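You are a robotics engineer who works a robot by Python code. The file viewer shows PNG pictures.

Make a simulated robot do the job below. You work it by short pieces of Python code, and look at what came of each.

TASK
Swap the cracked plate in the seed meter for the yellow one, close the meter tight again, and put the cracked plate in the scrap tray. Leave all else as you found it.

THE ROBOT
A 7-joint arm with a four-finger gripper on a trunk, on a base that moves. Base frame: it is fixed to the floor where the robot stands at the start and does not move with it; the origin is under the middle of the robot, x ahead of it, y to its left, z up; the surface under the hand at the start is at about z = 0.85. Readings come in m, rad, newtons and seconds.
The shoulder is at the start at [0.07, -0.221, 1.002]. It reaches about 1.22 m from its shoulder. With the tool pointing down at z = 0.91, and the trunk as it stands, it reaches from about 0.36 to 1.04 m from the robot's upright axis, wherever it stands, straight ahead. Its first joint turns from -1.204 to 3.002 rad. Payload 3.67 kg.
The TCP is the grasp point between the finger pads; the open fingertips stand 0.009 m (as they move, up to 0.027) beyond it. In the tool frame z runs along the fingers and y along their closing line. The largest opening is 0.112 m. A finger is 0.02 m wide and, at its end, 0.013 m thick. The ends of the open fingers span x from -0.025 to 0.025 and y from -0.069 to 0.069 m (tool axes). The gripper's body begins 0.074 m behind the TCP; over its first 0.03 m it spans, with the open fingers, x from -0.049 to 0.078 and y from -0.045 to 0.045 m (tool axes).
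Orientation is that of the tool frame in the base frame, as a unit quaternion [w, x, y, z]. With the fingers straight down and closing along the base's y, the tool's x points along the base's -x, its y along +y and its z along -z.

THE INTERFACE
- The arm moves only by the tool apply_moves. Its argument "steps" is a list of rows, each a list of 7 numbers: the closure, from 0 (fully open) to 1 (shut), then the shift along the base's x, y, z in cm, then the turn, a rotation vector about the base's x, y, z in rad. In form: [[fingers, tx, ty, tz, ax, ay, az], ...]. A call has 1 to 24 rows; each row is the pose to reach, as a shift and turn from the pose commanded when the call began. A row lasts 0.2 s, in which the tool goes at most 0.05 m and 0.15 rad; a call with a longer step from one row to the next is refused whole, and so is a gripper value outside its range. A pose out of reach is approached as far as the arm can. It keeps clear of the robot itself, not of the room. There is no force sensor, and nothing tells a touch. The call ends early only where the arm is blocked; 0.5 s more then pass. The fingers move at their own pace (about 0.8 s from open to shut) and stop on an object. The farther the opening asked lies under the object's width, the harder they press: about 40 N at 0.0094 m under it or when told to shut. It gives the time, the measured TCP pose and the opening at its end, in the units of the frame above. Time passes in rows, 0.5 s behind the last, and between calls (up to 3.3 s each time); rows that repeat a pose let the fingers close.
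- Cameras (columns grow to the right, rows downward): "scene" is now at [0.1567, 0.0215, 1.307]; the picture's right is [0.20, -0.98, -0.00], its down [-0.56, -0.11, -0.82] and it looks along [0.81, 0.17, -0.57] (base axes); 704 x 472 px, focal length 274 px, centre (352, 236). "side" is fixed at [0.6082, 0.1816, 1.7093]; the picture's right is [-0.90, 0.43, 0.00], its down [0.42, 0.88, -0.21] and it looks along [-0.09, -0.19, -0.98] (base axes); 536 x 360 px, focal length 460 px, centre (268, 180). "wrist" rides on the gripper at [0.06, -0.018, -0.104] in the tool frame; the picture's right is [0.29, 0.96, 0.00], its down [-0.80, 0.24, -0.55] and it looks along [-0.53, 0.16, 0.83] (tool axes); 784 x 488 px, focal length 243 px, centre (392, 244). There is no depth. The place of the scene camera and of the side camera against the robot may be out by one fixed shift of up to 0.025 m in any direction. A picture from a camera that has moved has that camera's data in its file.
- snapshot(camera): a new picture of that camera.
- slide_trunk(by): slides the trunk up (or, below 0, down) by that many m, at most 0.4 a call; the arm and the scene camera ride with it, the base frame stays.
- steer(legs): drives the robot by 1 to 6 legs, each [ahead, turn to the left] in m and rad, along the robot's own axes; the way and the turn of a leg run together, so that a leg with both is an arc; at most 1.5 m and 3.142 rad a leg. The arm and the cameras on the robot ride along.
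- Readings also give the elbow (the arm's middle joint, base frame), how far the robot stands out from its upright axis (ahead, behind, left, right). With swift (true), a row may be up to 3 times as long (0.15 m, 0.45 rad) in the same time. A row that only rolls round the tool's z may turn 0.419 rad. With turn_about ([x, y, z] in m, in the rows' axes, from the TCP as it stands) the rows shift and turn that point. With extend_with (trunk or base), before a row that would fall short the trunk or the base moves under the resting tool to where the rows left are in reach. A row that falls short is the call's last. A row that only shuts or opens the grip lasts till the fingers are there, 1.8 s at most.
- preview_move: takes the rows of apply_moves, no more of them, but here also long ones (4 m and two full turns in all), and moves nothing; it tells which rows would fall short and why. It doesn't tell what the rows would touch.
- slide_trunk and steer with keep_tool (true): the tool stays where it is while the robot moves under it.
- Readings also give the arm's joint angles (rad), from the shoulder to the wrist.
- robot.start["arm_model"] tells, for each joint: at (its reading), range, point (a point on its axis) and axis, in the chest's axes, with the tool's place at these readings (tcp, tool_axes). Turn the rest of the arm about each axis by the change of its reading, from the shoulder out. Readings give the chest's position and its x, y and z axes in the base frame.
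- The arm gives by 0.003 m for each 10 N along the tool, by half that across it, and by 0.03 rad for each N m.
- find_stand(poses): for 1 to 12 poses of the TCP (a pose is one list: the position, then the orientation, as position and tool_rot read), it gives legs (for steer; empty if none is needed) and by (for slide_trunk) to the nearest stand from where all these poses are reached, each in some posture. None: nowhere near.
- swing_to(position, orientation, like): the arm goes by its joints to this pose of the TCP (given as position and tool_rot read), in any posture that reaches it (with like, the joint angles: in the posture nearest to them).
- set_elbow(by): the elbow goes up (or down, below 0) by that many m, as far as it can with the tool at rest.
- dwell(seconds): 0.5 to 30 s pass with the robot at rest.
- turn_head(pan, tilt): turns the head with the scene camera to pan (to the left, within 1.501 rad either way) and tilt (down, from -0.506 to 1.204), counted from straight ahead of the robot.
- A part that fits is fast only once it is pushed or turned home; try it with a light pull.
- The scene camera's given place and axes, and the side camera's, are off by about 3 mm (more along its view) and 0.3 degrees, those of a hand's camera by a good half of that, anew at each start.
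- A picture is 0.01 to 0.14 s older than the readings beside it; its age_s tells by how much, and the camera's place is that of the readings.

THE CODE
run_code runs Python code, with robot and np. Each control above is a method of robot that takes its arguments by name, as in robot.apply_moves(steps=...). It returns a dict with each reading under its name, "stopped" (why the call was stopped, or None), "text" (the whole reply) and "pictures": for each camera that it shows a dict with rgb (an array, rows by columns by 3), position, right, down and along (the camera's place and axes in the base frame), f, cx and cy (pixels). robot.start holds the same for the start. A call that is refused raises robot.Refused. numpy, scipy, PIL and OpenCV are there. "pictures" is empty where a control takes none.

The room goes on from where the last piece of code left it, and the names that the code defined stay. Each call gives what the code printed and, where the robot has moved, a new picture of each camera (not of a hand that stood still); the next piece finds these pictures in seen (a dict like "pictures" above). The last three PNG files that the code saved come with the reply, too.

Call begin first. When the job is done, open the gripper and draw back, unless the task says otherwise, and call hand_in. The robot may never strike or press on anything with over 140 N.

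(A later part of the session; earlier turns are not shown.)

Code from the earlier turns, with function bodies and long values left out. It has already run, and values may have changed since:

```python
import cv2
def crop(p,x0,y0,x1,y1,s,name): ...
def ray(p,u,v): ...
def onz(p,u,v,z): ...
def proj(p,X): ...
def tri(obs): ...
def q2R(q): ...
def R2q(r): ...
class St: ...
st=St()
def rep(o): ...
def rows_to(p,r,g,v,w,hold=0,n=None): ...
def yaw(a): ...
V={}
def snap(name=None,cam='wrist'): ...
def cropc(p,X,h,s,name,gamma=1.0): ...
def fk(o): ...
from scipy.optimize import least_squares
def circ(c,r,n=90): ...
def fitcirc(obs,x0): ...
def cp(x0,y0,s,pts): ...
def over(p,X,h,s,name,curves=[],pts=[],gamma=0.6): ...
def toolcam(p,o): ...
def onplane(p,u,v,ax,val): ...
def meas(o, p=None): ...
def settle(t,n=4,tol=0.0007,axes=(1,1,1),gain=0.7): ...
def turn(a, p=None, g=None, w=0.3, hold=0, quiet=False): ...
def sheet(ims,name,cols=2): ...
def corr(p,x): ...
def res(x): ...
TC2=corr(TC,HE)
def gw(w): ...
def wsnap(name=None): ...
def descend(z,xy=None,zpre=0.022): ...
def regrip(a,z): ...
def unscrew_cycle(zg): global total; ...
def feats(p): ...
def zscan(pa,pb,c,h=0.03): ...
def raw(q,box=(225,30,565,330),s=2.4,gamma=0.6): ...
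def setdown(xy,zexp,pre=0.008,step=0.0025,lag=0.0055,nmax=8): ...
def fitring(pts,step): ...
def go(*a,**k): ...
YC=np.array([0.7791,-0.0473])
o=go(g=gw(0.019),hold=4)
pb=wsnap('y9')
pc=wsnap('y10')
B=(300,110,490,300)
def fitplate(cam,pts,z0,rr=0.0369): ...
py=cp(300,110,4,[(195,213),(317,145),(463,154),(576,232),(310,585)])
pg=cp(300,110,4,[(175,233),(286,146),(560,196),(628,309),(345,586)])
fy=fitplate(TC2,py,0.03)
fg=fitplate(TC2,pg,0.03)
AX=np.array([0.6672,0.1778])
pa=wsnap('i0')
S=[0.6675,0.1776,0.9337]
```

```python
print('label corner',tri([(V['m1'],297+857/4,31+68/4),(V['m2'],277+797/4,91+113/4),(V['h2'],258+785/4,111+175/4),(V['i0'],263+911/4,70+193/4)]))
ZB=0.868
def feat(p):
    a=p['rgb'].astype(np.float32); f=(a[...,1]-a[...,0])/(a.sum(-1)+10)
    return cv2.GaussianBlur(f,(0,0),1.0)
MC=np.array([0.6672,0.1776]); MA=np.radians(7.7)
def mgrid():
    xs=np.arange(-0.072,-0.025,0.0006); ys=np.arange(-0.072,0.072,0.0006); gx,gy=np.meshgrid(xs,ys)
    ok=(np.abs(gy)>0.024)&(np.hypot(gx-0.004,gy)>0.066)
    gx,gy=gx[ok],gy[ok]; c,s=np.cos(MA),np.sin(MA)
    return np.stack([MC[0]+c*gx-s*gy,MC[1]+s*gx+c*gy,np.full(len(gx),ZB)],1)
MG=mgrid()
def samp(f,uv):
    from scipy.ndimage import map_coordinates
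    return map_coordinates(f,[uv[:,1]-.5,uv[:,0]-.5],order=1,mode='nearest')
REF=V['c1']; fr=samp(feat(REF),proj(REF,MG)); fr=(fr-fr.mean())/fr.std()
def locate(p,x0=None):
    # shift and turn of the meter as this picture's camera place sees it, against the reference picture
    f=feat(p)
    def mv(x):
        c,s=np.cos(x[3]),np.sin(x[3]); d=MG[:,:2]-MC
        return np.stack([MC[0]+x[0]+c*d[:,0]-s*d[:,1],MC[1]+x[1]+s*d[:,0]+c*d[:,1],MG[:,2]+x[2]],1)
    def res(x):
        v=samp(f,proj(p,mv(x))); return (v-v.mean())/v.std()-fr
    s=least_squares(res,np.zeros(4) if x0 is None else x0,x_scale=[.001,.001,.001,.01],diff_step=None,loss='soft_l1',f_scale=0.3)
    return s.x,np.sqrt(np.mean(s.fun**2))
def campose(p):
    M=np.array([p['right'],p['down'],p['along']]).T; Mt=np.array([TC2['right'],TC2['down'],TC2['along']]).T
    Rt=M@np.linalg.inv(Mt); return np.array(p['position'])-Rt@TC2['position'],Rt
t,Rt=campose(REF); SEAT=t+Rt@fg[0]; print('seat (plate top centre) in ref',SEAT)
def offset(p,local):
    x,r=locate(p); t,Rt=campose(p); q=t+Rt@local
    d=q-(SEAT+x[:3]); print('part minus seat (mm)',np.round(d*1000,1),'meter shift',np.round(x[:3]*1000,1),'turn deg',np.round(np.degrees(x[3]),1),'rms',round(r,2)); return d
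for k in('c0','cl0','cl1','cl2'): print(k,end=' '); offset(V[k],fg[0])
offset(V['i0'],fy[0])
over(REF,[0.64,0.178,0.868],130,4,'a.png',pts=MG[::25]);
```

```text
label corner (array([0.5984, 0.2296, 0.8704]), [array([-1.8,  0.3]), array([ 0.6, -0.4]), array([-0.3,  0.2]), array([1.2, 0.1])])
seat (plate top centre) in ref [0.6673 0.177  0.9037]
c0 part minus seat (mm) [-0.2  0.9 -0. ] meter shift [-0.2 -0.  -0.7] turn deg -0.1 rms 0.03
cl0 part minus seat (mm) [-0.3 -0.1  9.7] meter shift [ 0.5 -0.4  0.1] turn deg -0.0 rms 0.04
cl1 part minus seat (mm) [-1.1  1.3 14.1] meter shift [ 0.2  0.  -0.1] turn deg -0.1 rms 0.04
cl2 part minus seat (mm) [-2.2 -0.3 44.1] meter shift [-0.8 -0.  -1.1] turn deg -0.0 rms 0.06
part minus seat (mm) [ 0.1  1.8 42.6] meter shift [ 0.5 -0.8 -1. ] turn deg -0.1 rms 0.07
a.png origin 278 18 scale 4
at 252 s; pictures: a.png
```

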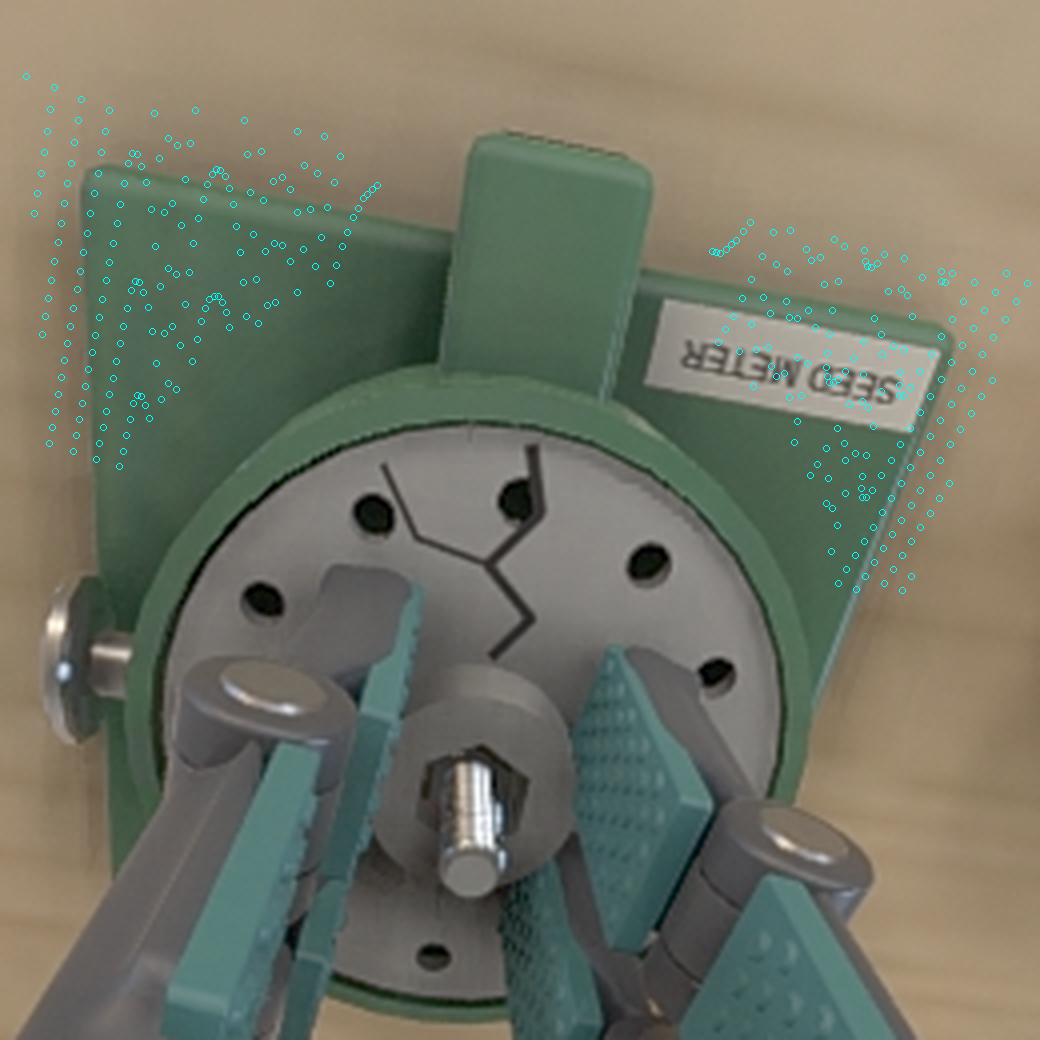

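```python
ZB=0.870; MG=mgrid(); fr=samp(feat(REF),proj(REF,MG)); fr=(fr-fr.mean())/fr.std()
def servo(local,h,n=5,tol=0.0004,gain=0.8,want=(0,0)):
    for i in range(n):
        p=wsnap(); d=offset(p,local); e=np.array([want[0]-d[0],want[1]-d[1],h-d[2]])
        if np.abs(e[:2]).max()<tol and abs(e[2])<0.002: break
        if i==n-1: break
        go(st.p+e*[gain,gain,1 if abs(e[2])>0.002 else 0],v=0.003,hold=2,quiet=True)
    return p,d
p,d=servo(fy[0],0.040,n=3,tol=0.0008)
p,d=servo(fy[0],0.024,n=3,tol=0.0008)
p,d=servo(fy[0],0.016,n=6)
V['i1']=p; print(st.p,st.last['position'])
sheet([raw(q,B,4,0.8) for q in (p,V['cl1'])],'a.png')
```

```text
part minus seat (mm) [ 0.1  1.8 42.1] meter shift [ 0.5 -0.9 -0.5] turn deg -0.1 rms 0.07
part minus seat (mm) [ 0.   0.3 39.9] meter shift [ 0.4  0.5 -1.1] turn deg -0.1 rms 0.07
part minus seat (mm) [ 0.   0.2 39.9] meter shift [ 0.4  0.5 -1.1] turn deg -0.0 rms 0.06
part minus seat (mm) [ 0.6 -0.1 24.2] meter shift [ 0.7  0.9 -0.2] turn deg -0.2 rms 0.06
part minus seat (mm) [ 0.6 -0.1 24.2] meter shift [ 0.7  0.9 -0.2] turn deg -0.1 rms 0.06
part minus seat (mm) [-0.5 -0.7 16.6] meter shift [-0.5  0.7  0.3] turn deg -0.2 rms 0.05
part minus seat (mm) [-0.5  0.1 16.3] meter shift [-0.4  0.4 -0.3] turn deg -0.1 rms 0.05
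part minus seat (mm) [-0.3 -0.  16. ] meter shift [-0.3  0.4 -0.3] turn deg -0.1 rms 0.05
[0.6689 0.1782 0.9504] [0.667, 0.1783, 0.9489]
at 257 s; pictures: scene, wrist, side, a.png
```

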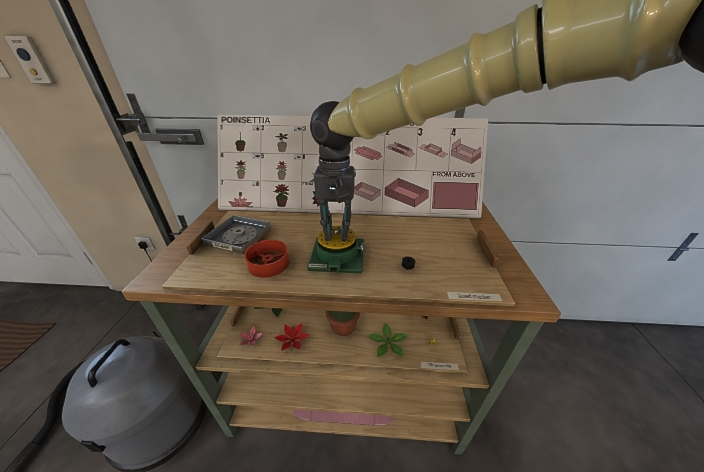

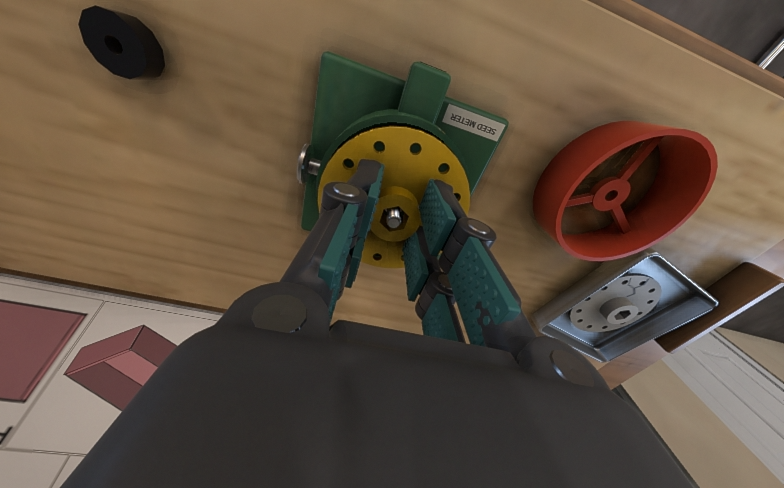

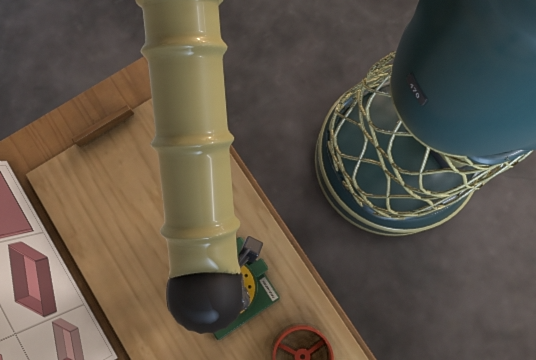

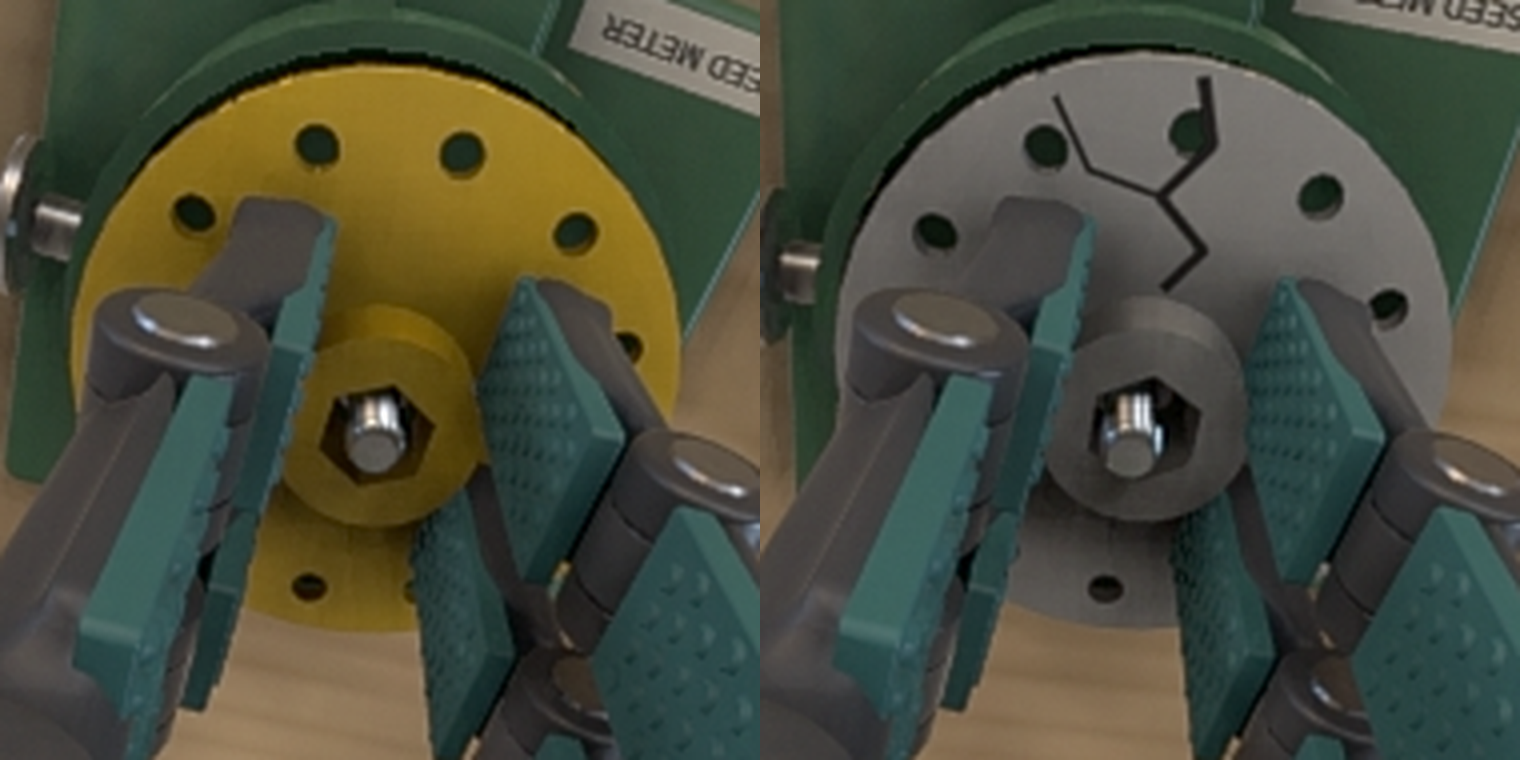

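```python
def insert(local,d,hend=-0.001,step=0.002,lag=0.005,nmax=14,want=(0,0)):
    zc0=st.p[2]; h0=d[2]
    for i in range(nmax):
        lat=np.clip((np.array(want)-d[:2])*0.5,-0.0005,0.0005)
        o=go(st.p+[lat[0],lat[1],-step],v=0.003,hold=1,quiet=True)
        p=wsnap(); hc=h0+st.p[2]-zc0; print('cmd h %.1f z %.4f'%(hc*1000,o['position'][2]),end=' '); d=offset(p,local)
        if d[2]-hc>lag: print('held'); break
    return p,d
p,d=insert(fy[0],d,nmax=11)
V['i2']=p
sheet([raw(q,(280,90,510,320),3.4,0.8) for q in (p,V['c1'])],'a.png')
```

```text
cmd h 14.0 z 0.9485 part minus seat (mm) [-0.1 -0.  14.6] meter shift [-0.4  0.4 -0.3] turn deg -0.2 rms 0.05
cmd h 12.0 z 0.9459 part minus seat (mm) [ 0.2 -0.3 12. ] meter shift [-0.5  0.6  0.7] turn deg -0.1 rms 0.05
cmd h 10.0 z 0.9436 part minus seat (mm) [ 0.2 -0.4 10.8] meter shift [ 1.  -0.7 -0.4] turn deg -0.2 rms 0.05
cmd h 8.0 z 0.9420 part minus seat (mm) [ 0.3 -0.3  9.1] meter shift [-0.1  0.7  0.2] turn deg -0.0 rms 0.05
cmd h 6.0 z 0.9407 part minus seat (mm) [ 0.4 -0.3  6.5] meter shift [-0.9  1.  -1.1] turn deg -0.0 rms 0.05
cmd h 4.0 z 0.9382 part minus seat (mm) [-0.2  0.1  5.4] meter shift [ 0.7  1.3 -0.6] turn deg -0.1 rms 0.04
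cmd h 2.0 z 0.9360 part minus seat (mm) [-0.4 -0.1  2.6] meter shift [-0.2 -0.3 -0.1] turn deg -0.1 rms 0.04
cmd h -0.0 z 0.9335 part minus seat (mm) [-0.3  0.2  0.5] meter shift [-0.8  0.5 -0.3] turn deg -0.0 rms 0.04
cmd h -2.0 z 0.9324 part minus seat (mm) [ 0.1  0.2 -0.4] meter shift [ 0.5  0.9 -1.1] turn deg -0.2 rms 0.04
cmd h -4.0 z 0.9324 part minus seat (mm) [ 0.1  0.2 -0.4] meter shift [ 0.5  0.9 -1.1] turn deg -0.1 rms 0.04
cmd h -6.0 z 0.9324 part minus seat (mm) [ 0.2  0.2 -0.4] meter shift [ 0.5  1.  -1.1] turn deg -0.1 rms 0.05
held
at 262 s; pictures: scene, wrist, side, a.png
```

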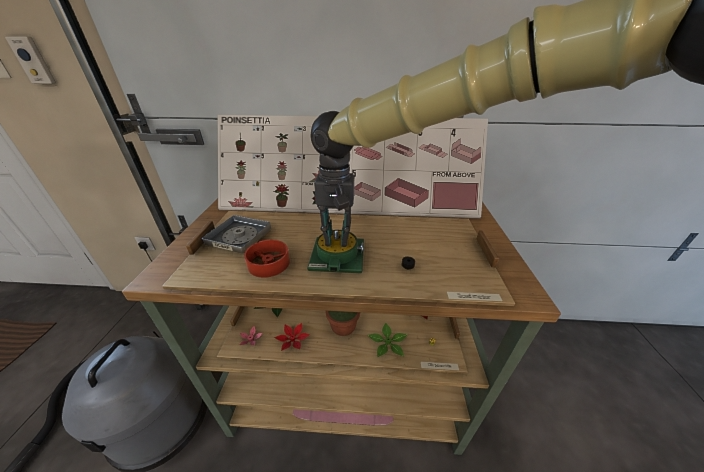

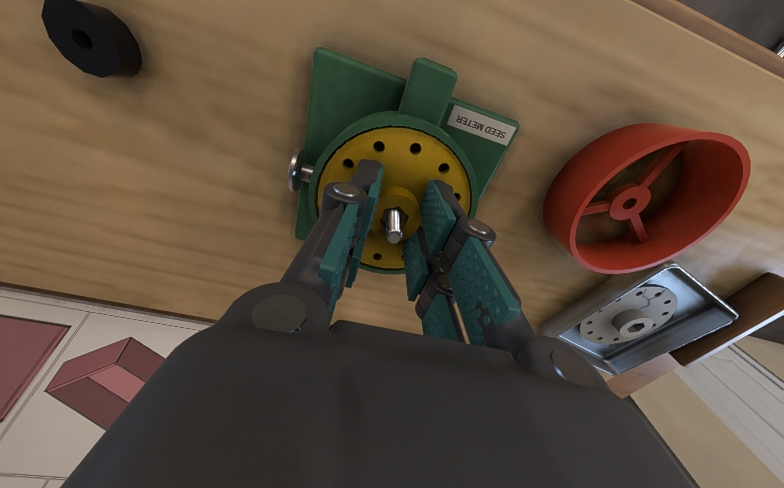

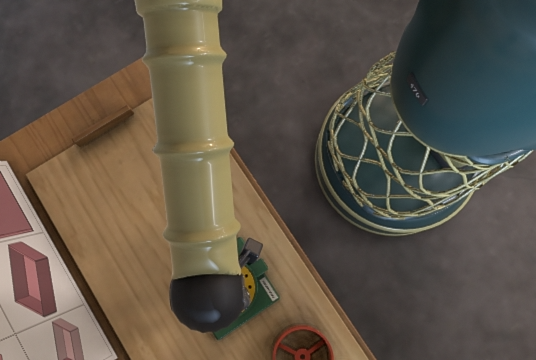

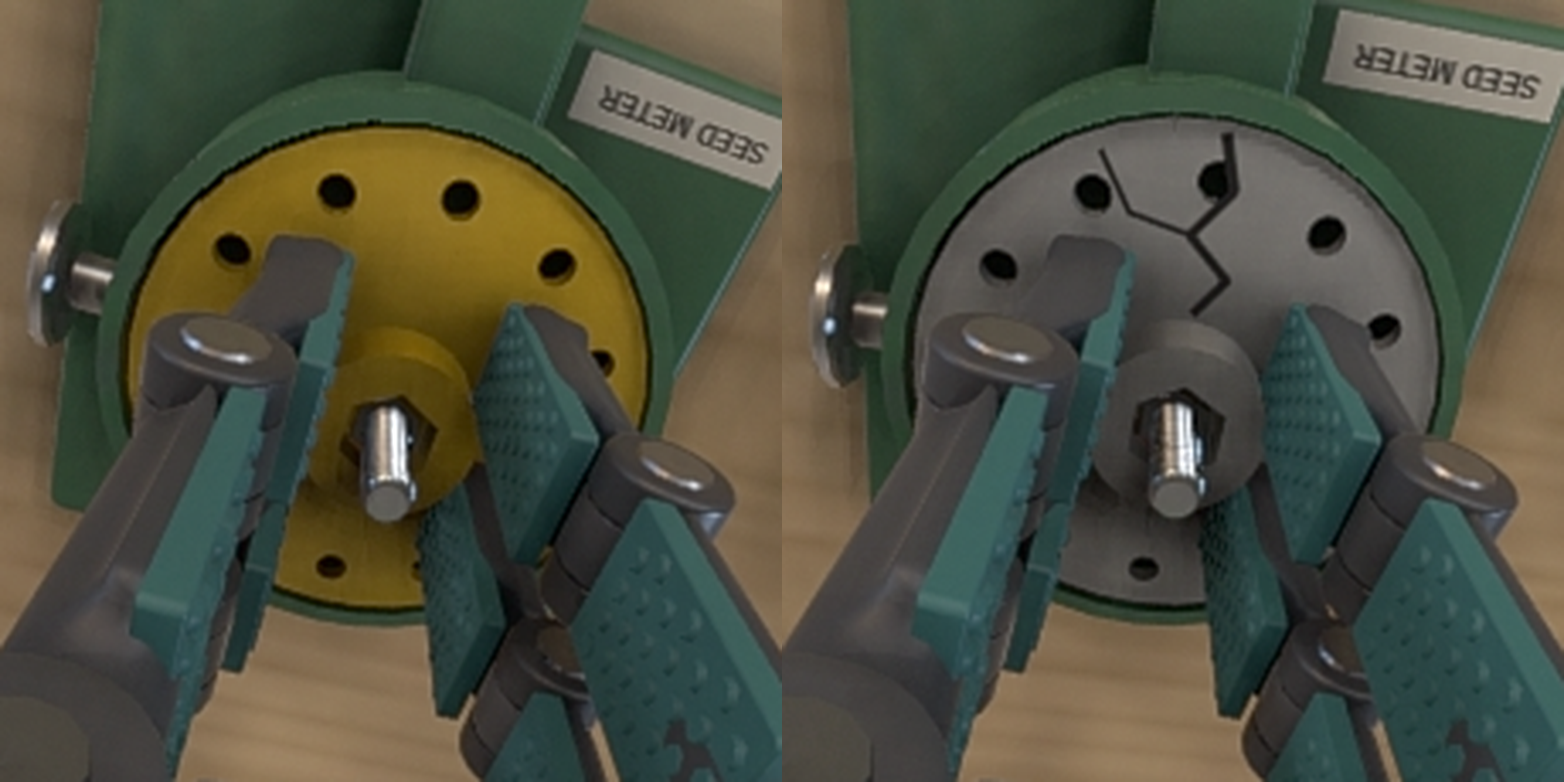

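```python
go(st.p+[0,0,0.004],v=0.004,hold=1,quiet=True)
go(g=gw(0.05),hold=3)
go(st.p+[0,0,0.02],v=0.007,quiet=True)
turn(0,p=[0.66,0.178,0.985],g=0,w=0.04,hold=3); V['n1']=wsnap()
go([0.63,0.25,1.0],v=0.03,quiet=True)
HXY=np.array([0.6035-0.001,0.3345])
go([HXY[0],HXY[1],0.96],v=0.025,hold=2); p=wsnap('hp1')
over(V['n1'],[0.6675,0.1777,0.91],110,4,'a.png',gamma=0.8)
over(p,[HXY[0],HXY[1],0.89],130,4,'b.png',curves=[circ([HXY[0],HXY[1],0.8973],0.0495)],pts=[[HXY[0],HXY[1],0.8775]]);
```

```text
t 264.0 pos [0.6673, 0.179, 0.9337] err(mm) [-1.6  0.4  1.3] roterr [-0.     0.002 -0.   ] w 0.0495 stopped None J [2.274, 0.077, 1.021, 1.642, -0.827, -1.157, 1.051]
t 266.4 pos [0.6598, 0.1787, 0.9837] err(mm) [-0.2  0.7 -1.3] roterr [ 0.002  0.002 -0.006] w 0.1121 stopped None J [2.344, 0.084, 1.035, 1.628, -0.759, -1.204, 1.171]
t 269.0 pos [0.5997, 0.3376, 0.959] err(mm) [-2.8  3.1 -1. ] roterr [ 0.002  0.002 -0.006] w 0.1121 stopped None J [2.318, -0.18, 1.107, 1.475, -0.702, -1.187, 1.295]
a.png origin 279 84 scale 4
b.png origin 259 58 scale 4
at 269 s; pictures: scene, wrist, side, a.png, b.png
```

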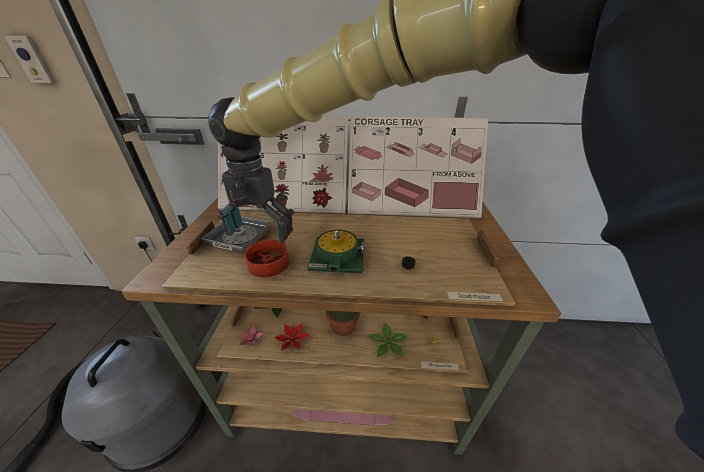

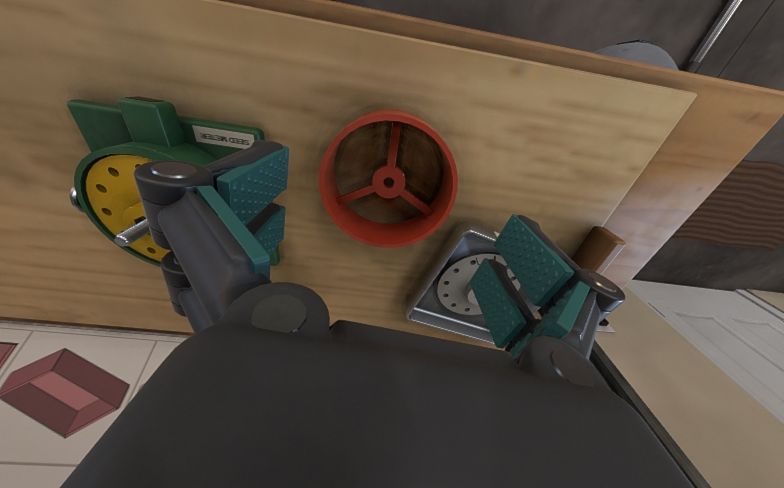

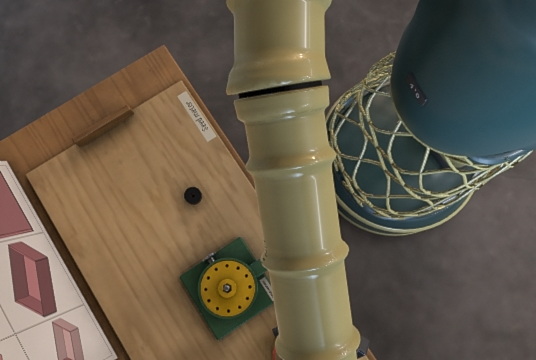

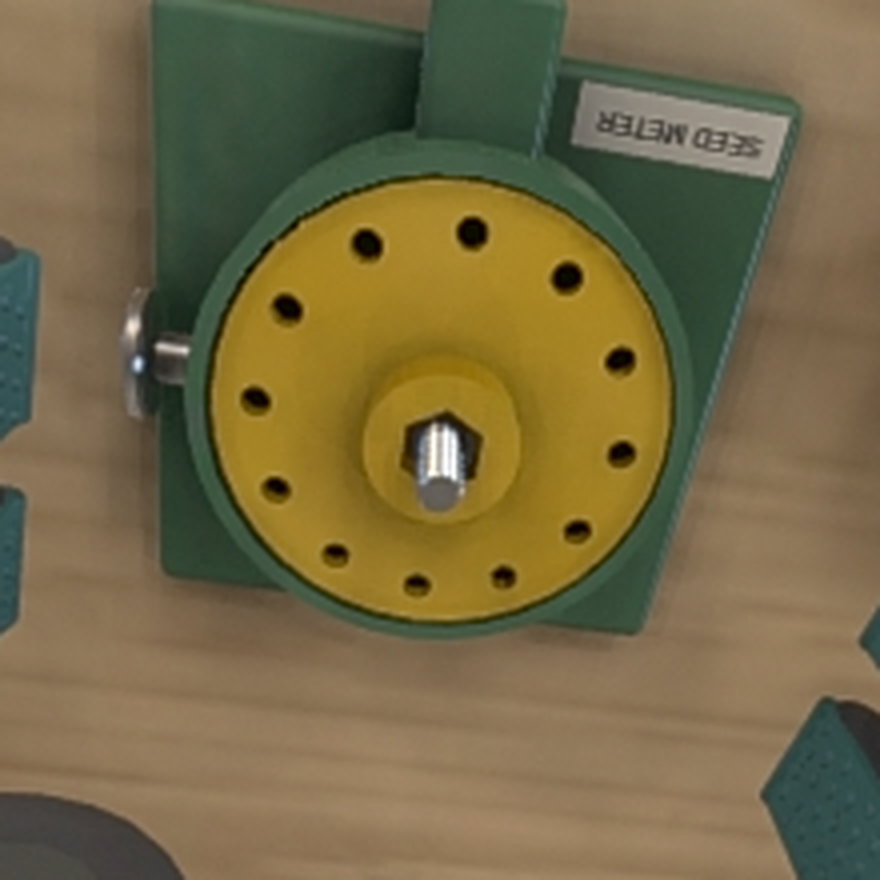

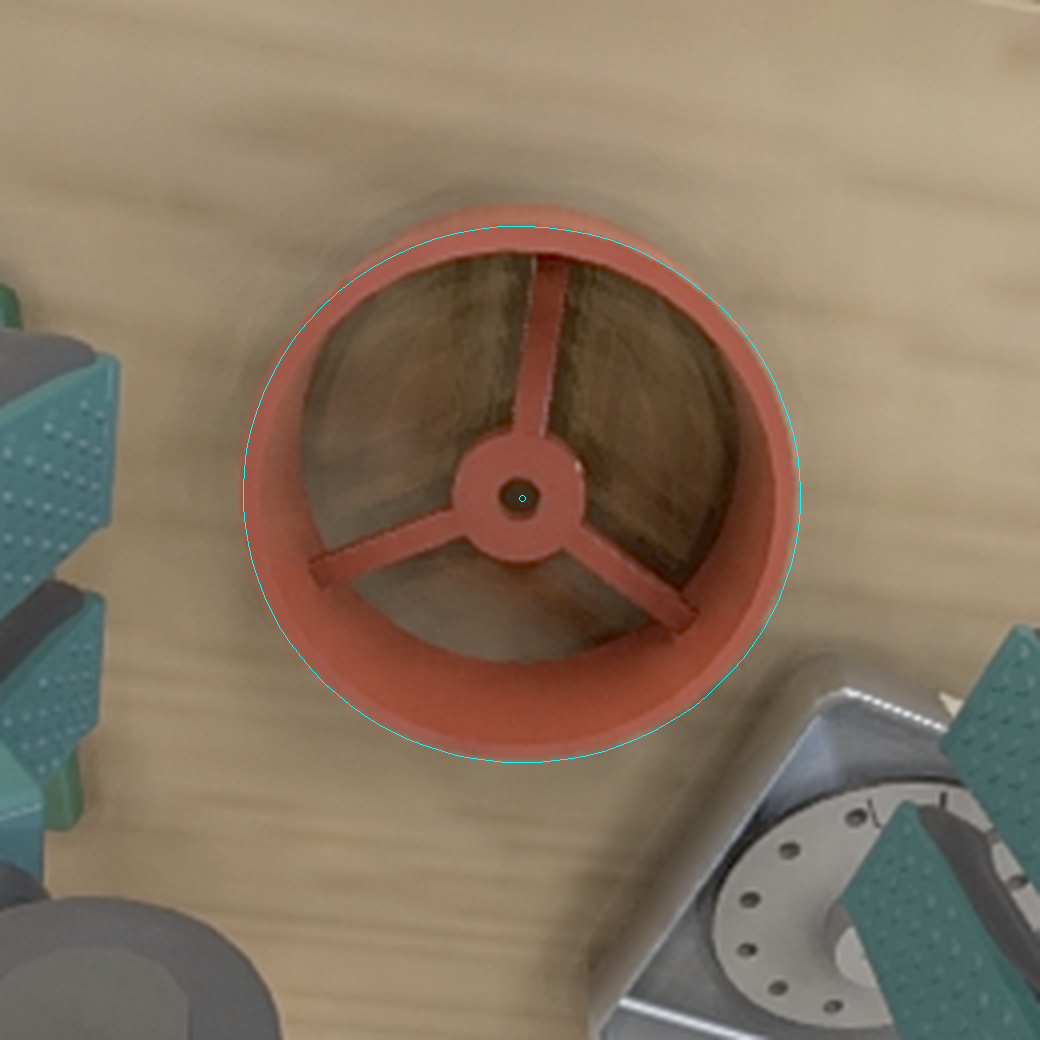

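```python
descend(0.8925,xy=np.array([0.603,0.3342]),zpre=0.026)
o=go(g=gw(0.090),hold=4); pa=wsnap('hp2')
go(st.p+[0,0,0.02],v=0.005,quiet=True)
go([st.p[0],st.p[1],1.0],v=0.02,hold=1); pb=wsnap('hp3')
B2=(280,100,515,320)
sheet([raw(q,B2,3.4,0.7) for q in (pb,V['h8'])],'a.png')
```

```text
settled [0.6021, 0.3346, 0.9176] res [-0.9  0.4 -0.9] cmd off [0. 0. 0.] n 0
settled [0.6026, 0.334, 0.8921] res [-0.4 -0.2 -0.4] cmd off [1.6 0.8 0.7] n 2
t 274.5 pos [0.6023, 0.3339, 0.8926] err(mm) [-2.3 -1.1 -0.6] roterr [ 0.002  0.002 -0.006] w 0.0991 stopped None J [2.267, -0.202, 1.054, 1.513, -0.742, -1.094, 1.318]
t 277.1 pos [0.6035, 0.3341, 0.998] err(mm) [-1.1 -0.9 -2. ] roterr [ 0.002  0.002 -0.006] w 0.0991 stopped None J [2.344, -0.166, 1.133, 1.442, -0.681, -1.246, 1.274]
at 277 s; pictures: scene, wrist, side, a.png
```

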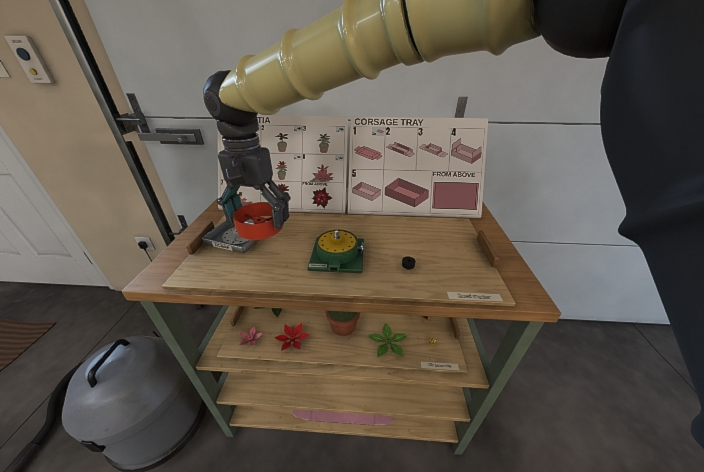

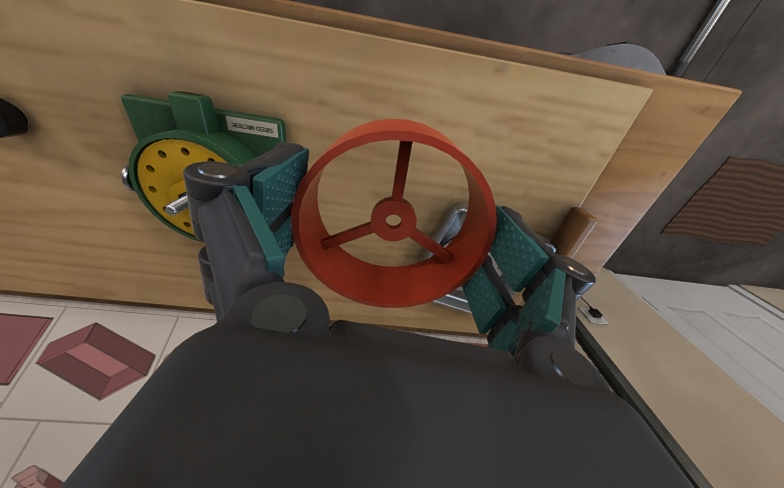

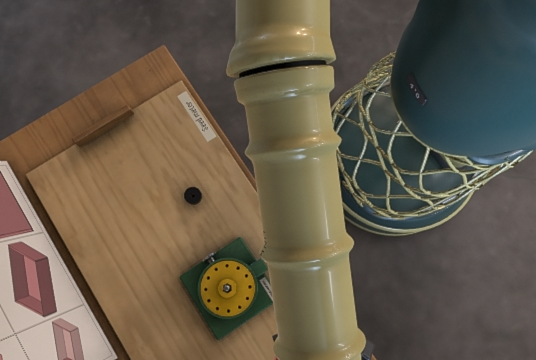

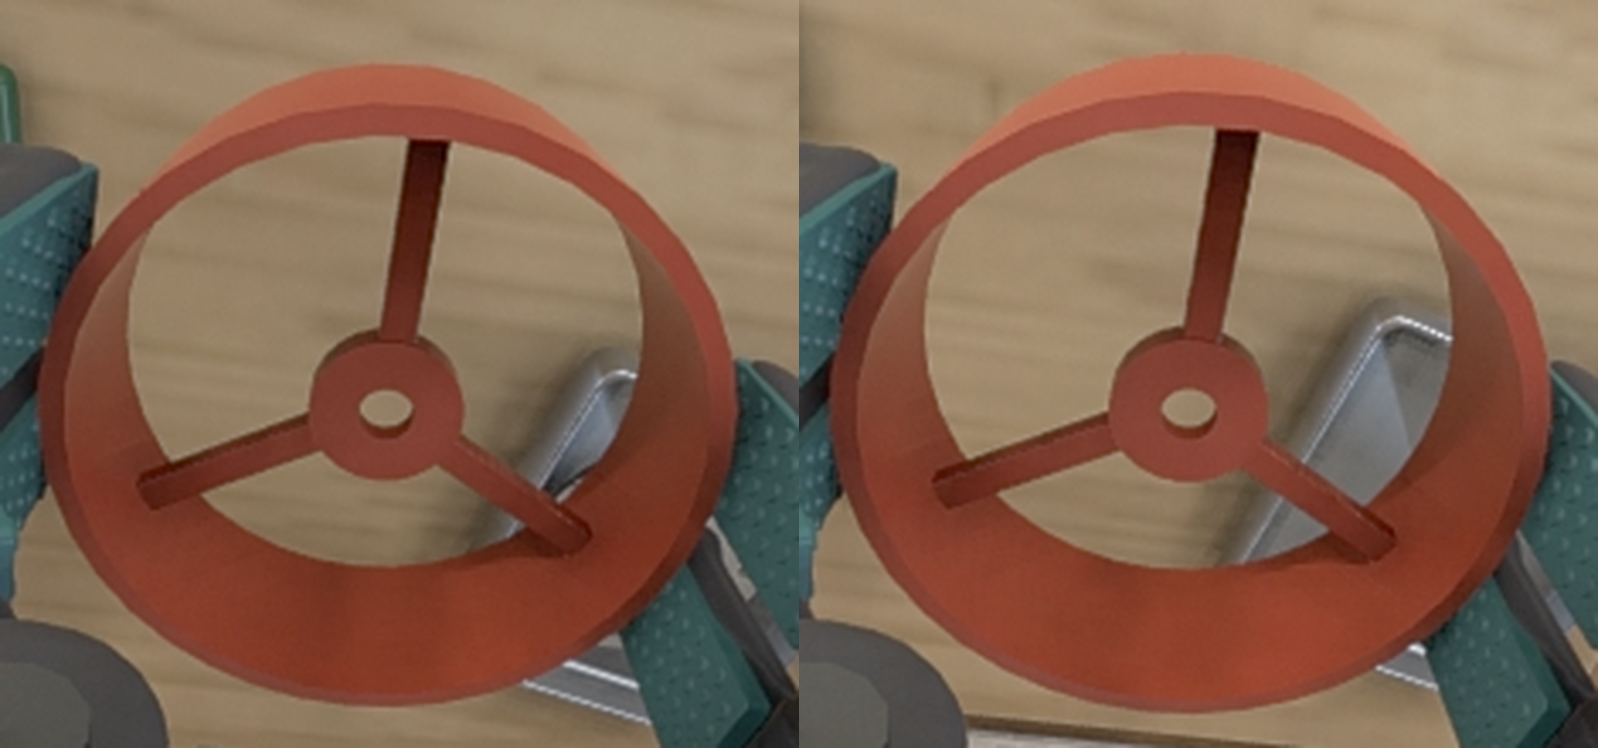

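```python
def fitrim(pts,rr=0.0495):
    def res(x): return [(np.hypot(*(onplane(TC2,u,v,2,x[2])[:2]-x[:2]))-rr)*1000 for u,v in pts]
    s=least_squares(res,[0,0,-0.005],x_scale=0.001); return s.x,np.round(s.fun,2)
rn=fitrim(cp(280,100,3.4,[(39,400),(738,410),(385,706),(390,103)])); ro=fitrim(cp(280,100,3.4,[(31,400),(752,410),(388,713),(392,92)]))
print(rn,ro)
hn=onplane(TC2,280+386/3.4,100+412/3.4,2,rn[0][2]+0.0195); ho=onplane(TC2,280+390/3.4,100+413/3.4,2,ro[0][2]+0.0195); print(hn,ho)
d_old=offset(V['h4'],ho); offset(V['h5'],ho)
HZ=d_old[2]
AX=np.array([0.6675,0.1778])
go([AX[0],AX[1],1.0],v=0.025,hold=1)
go([AX[0],AX[1],0.975],v=0.008,hold=2)
p,d=servo(hn,HZ+0.024,n=6,tol=0.0005,want=(0,0))
V['j0']=p; print(st.p,st.last['position'])
sheet([raw(q,B2,3.4,0.7) for q in (p,V['h6'])],'a.png')
```

```text
(array([-0.0007, -0.0005, -0.0029]), array([ 0.09,  0.09, -0.07, -0.11])) (array([ 0.0009, -0.0006, -0.0059]), array([ 0.13,  0.12, -0.1 , -0.15]))
[-0.0012 -0.0006  0.0166] [ 0.0003 -0.0004  0.0136]
part minus seat (mm) [ 0.5  0.5 19.2] meter shift [ 1.1 -0.1 -0.6] turn deg -0.1 rms 0.04
part minus seat (mm) [-0.2  0.4 29.4] meter shift [0.2 0.9 0.5] turn deg -0.2 rms 0.05
t 279.2 pos [0.6684, 0.1761, 0.9998] err(mm) [ 0.9 -1.7 -0.2] roterr [ 0.002  0.002 -0.006] w 0.0991 stopped None J [2.344, 0.087, 1.042, 1.597, -0.754, -1.234, 1.15]
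t 280.4 pos [0.6666, 0.1768, 0.9731] err(mm) [-0.9 -1.  -1.9] roterr [ 0.002  0.002 -0.006] w 0.0991 stopped None J [2.325, 0.08, 1.028, 1.62, -0.771, -1.197, 1.168]
part minus seat (mm) [ 0.3  0.1 53.1] meter shift [-0.4  1.   0.2] turn deg -0.0 rms 0.06
part minus seat (mm) [ 0.4  0.6 43.3] meter shift [ 0.1  1.4 -0.8] turn deg -0.1 rms 0.05
part minus seat (mm) [-1.4  0.1 44.1] meter shift [ 1.3  0.7 -0.2] turn deg -0.1 rms 0.07
part minus seat (mm) [-0.1 -0.7 43.8] meter shift [0.3 0.3 0.2] turn deg -0.1 rms 0.05
part minus seat (mm) [ 1.2 -0.8 44.3] meter shift [0.  1.  0.4] turn deg -0.3 rms 0.05
part minus seat (mm) [ 0.2 -0.3 43.9] meter shift [-0.2  1.1  0.8] turn deg -0.1 rms 0.05
[0.6672 0.1784 0.9651] [0.6664, 0.1773, 0.9644]
at 285 s; pictures: scene, wrist, side, a.png
```

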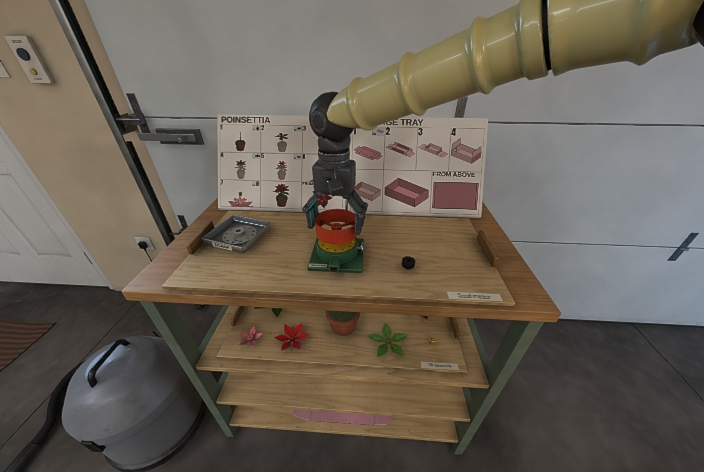

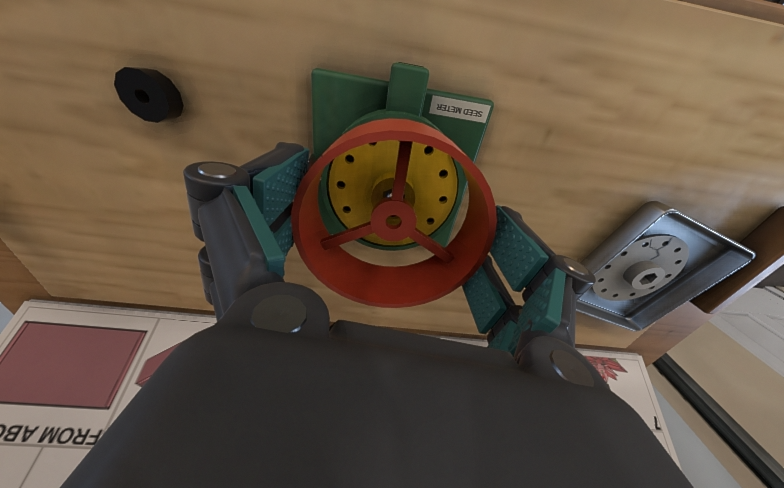

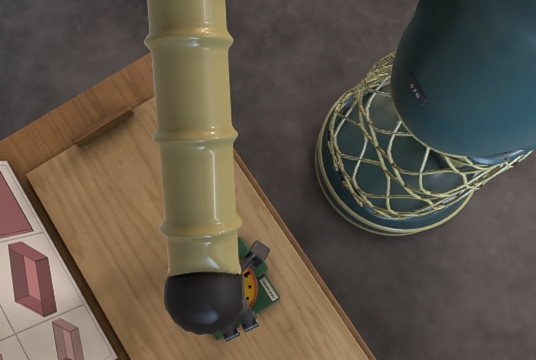

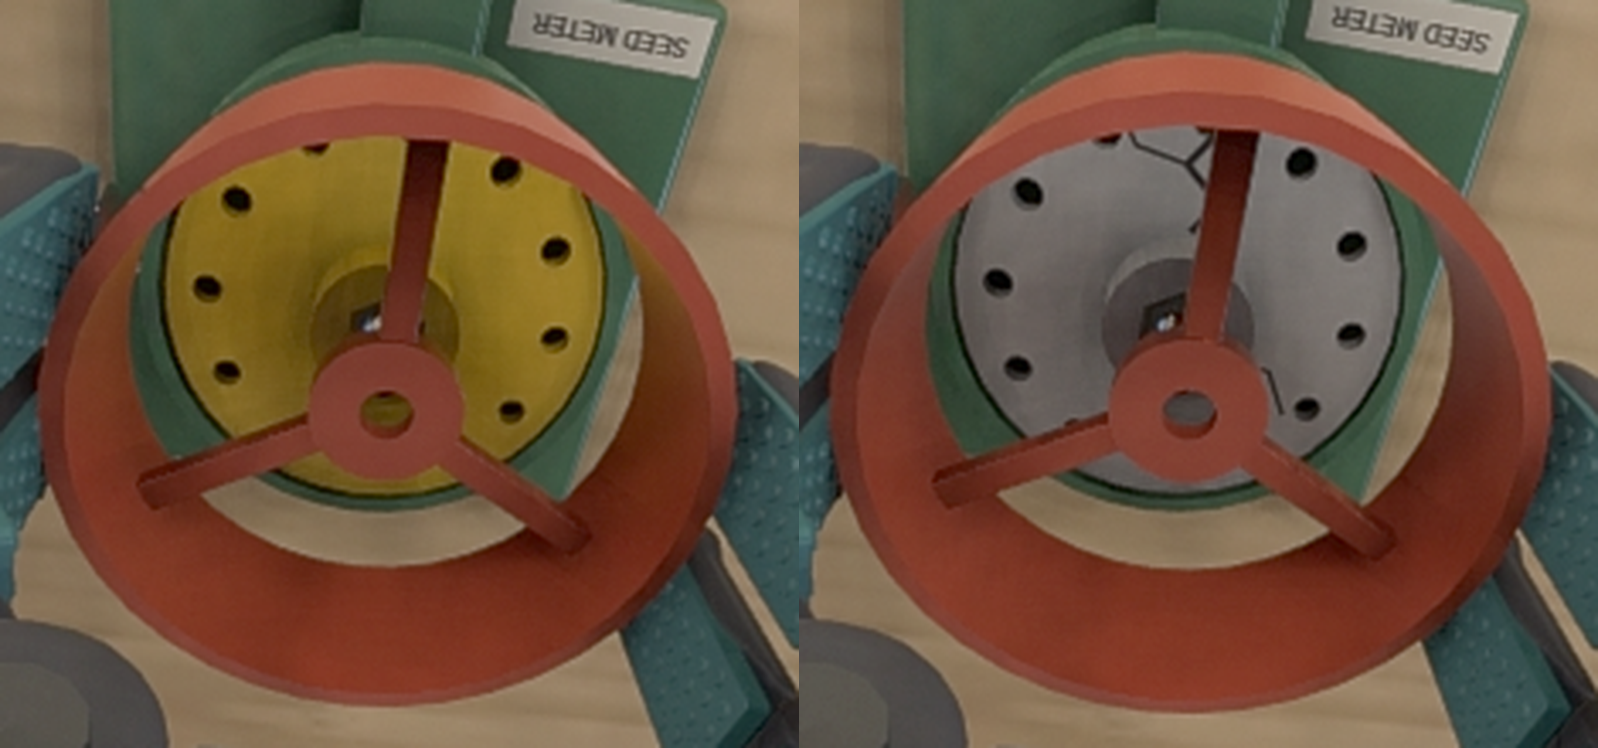

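```python
p,d=insert(hn,d,nmax=17,want=(0.0001,0.0002))
V['j1']=p
sheet([raw(q,B2,3.4,0.7) for q in (p,V['h4'])],'a.png')
ps=snap(None,'scene'); crop(ps,290,190,390,290,8,'b.png')
```

```text
cmd h 41.9 z 0.9630 part minus seat (mm) [ 0.4 -0.3 42.4] meter shift [-0.1  0.6 -0.1] turn deg -0.1 rms 0.05
cmd h 39.9 z 0.9610 part minus seat (mm) [-0.8  0.8 40.6] meter shift [-0.1  0.2  1.2] turn deg -0.2 rms 0.06
cmd h 37.9 z 0.9591 part minus seat (mm) [ 0.5  0.9 39. ] meter shift [0.4 0.9 0.3] turn deg -0.1 rms 0.05
cmd h 35.9 z 0.9571 part minus seat (mm) [ 0.8  0.6 36.6] meter shift [ 0.  -0.2  0.1] turn deg -0.2 rms 0.05
cmd h 33.9 z 0.9548 part minus seat (mm) [-0.2  0.3 34.7] meter shift [ 1.1  1.1 -0.4] turn deg -0.1 rms 0.05
cmd h 31.9 z 0.9523 part minus seat (mm) [-0.3  0.  32.6] meter shift [ 0.5  0.  -1.6] turn deg -0.1 rms 0.04
cmd h 29.9 z 0.9507 part minus seat (mm) [ 0.1 -0.1 30.6] meter shift [-1.   1.1 -0.7] turn deg -0.2 rms 0.04
cmd h 27.9 z 0.9490 part minus seat (mm) [ 0.3  0.4 28.5] meter shift [-0.3  2.2 -1.4] turn deg -0.2 rms 0.04
cmd h 25.9 z 0.9474 part minus seat (mm) [-0.1  0.4 26.5] meter shift [ 0.8  0.4 -0.9] turn deg -0.2 rms 0.04
cmd h 23.9 z 0.9456 part minus seat (mm) [-0.3  0.4 25. ] meter shift [ 0.2 -0.3 -0.8] turn deg -0.1 rms 0.04
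cmd h 21.9 z 0.9425 part minus seat (mm) [-0.1  0.4 22.5] meter shift [ 0.2  1.5 -0.1] turn deg -0.1 rms 0.04
cmd h 19.9 z 0.9403 part minus seat (mm) [-0.   0.3 20.1] meter shift [-0.1 -0.4  0.3] turn deg -0.1 rms 0.04
cmd h 17.9 z 0.9386 part minus seat (mm) [ 0.1  0.  19.2] meter shift [0.2 1.  0.6] turn deg -0.2 rms 0.04
cmd h 15.9 z 0.9386 part minus seat (mm) [ 0.2  0.1 19.2] meter shift [0.2 1.  0.6] turn deg -0.2 rms 0.04
cmd h 13.9 z 0.9386 part minus seat (mm) [ 0.3  0.  19.1] meter shift [0.2 1.  0.5] turn deg -0.2 rms 0.04
held
at 292 s; pictures: scene, wrist, side, a.png, b.png
```

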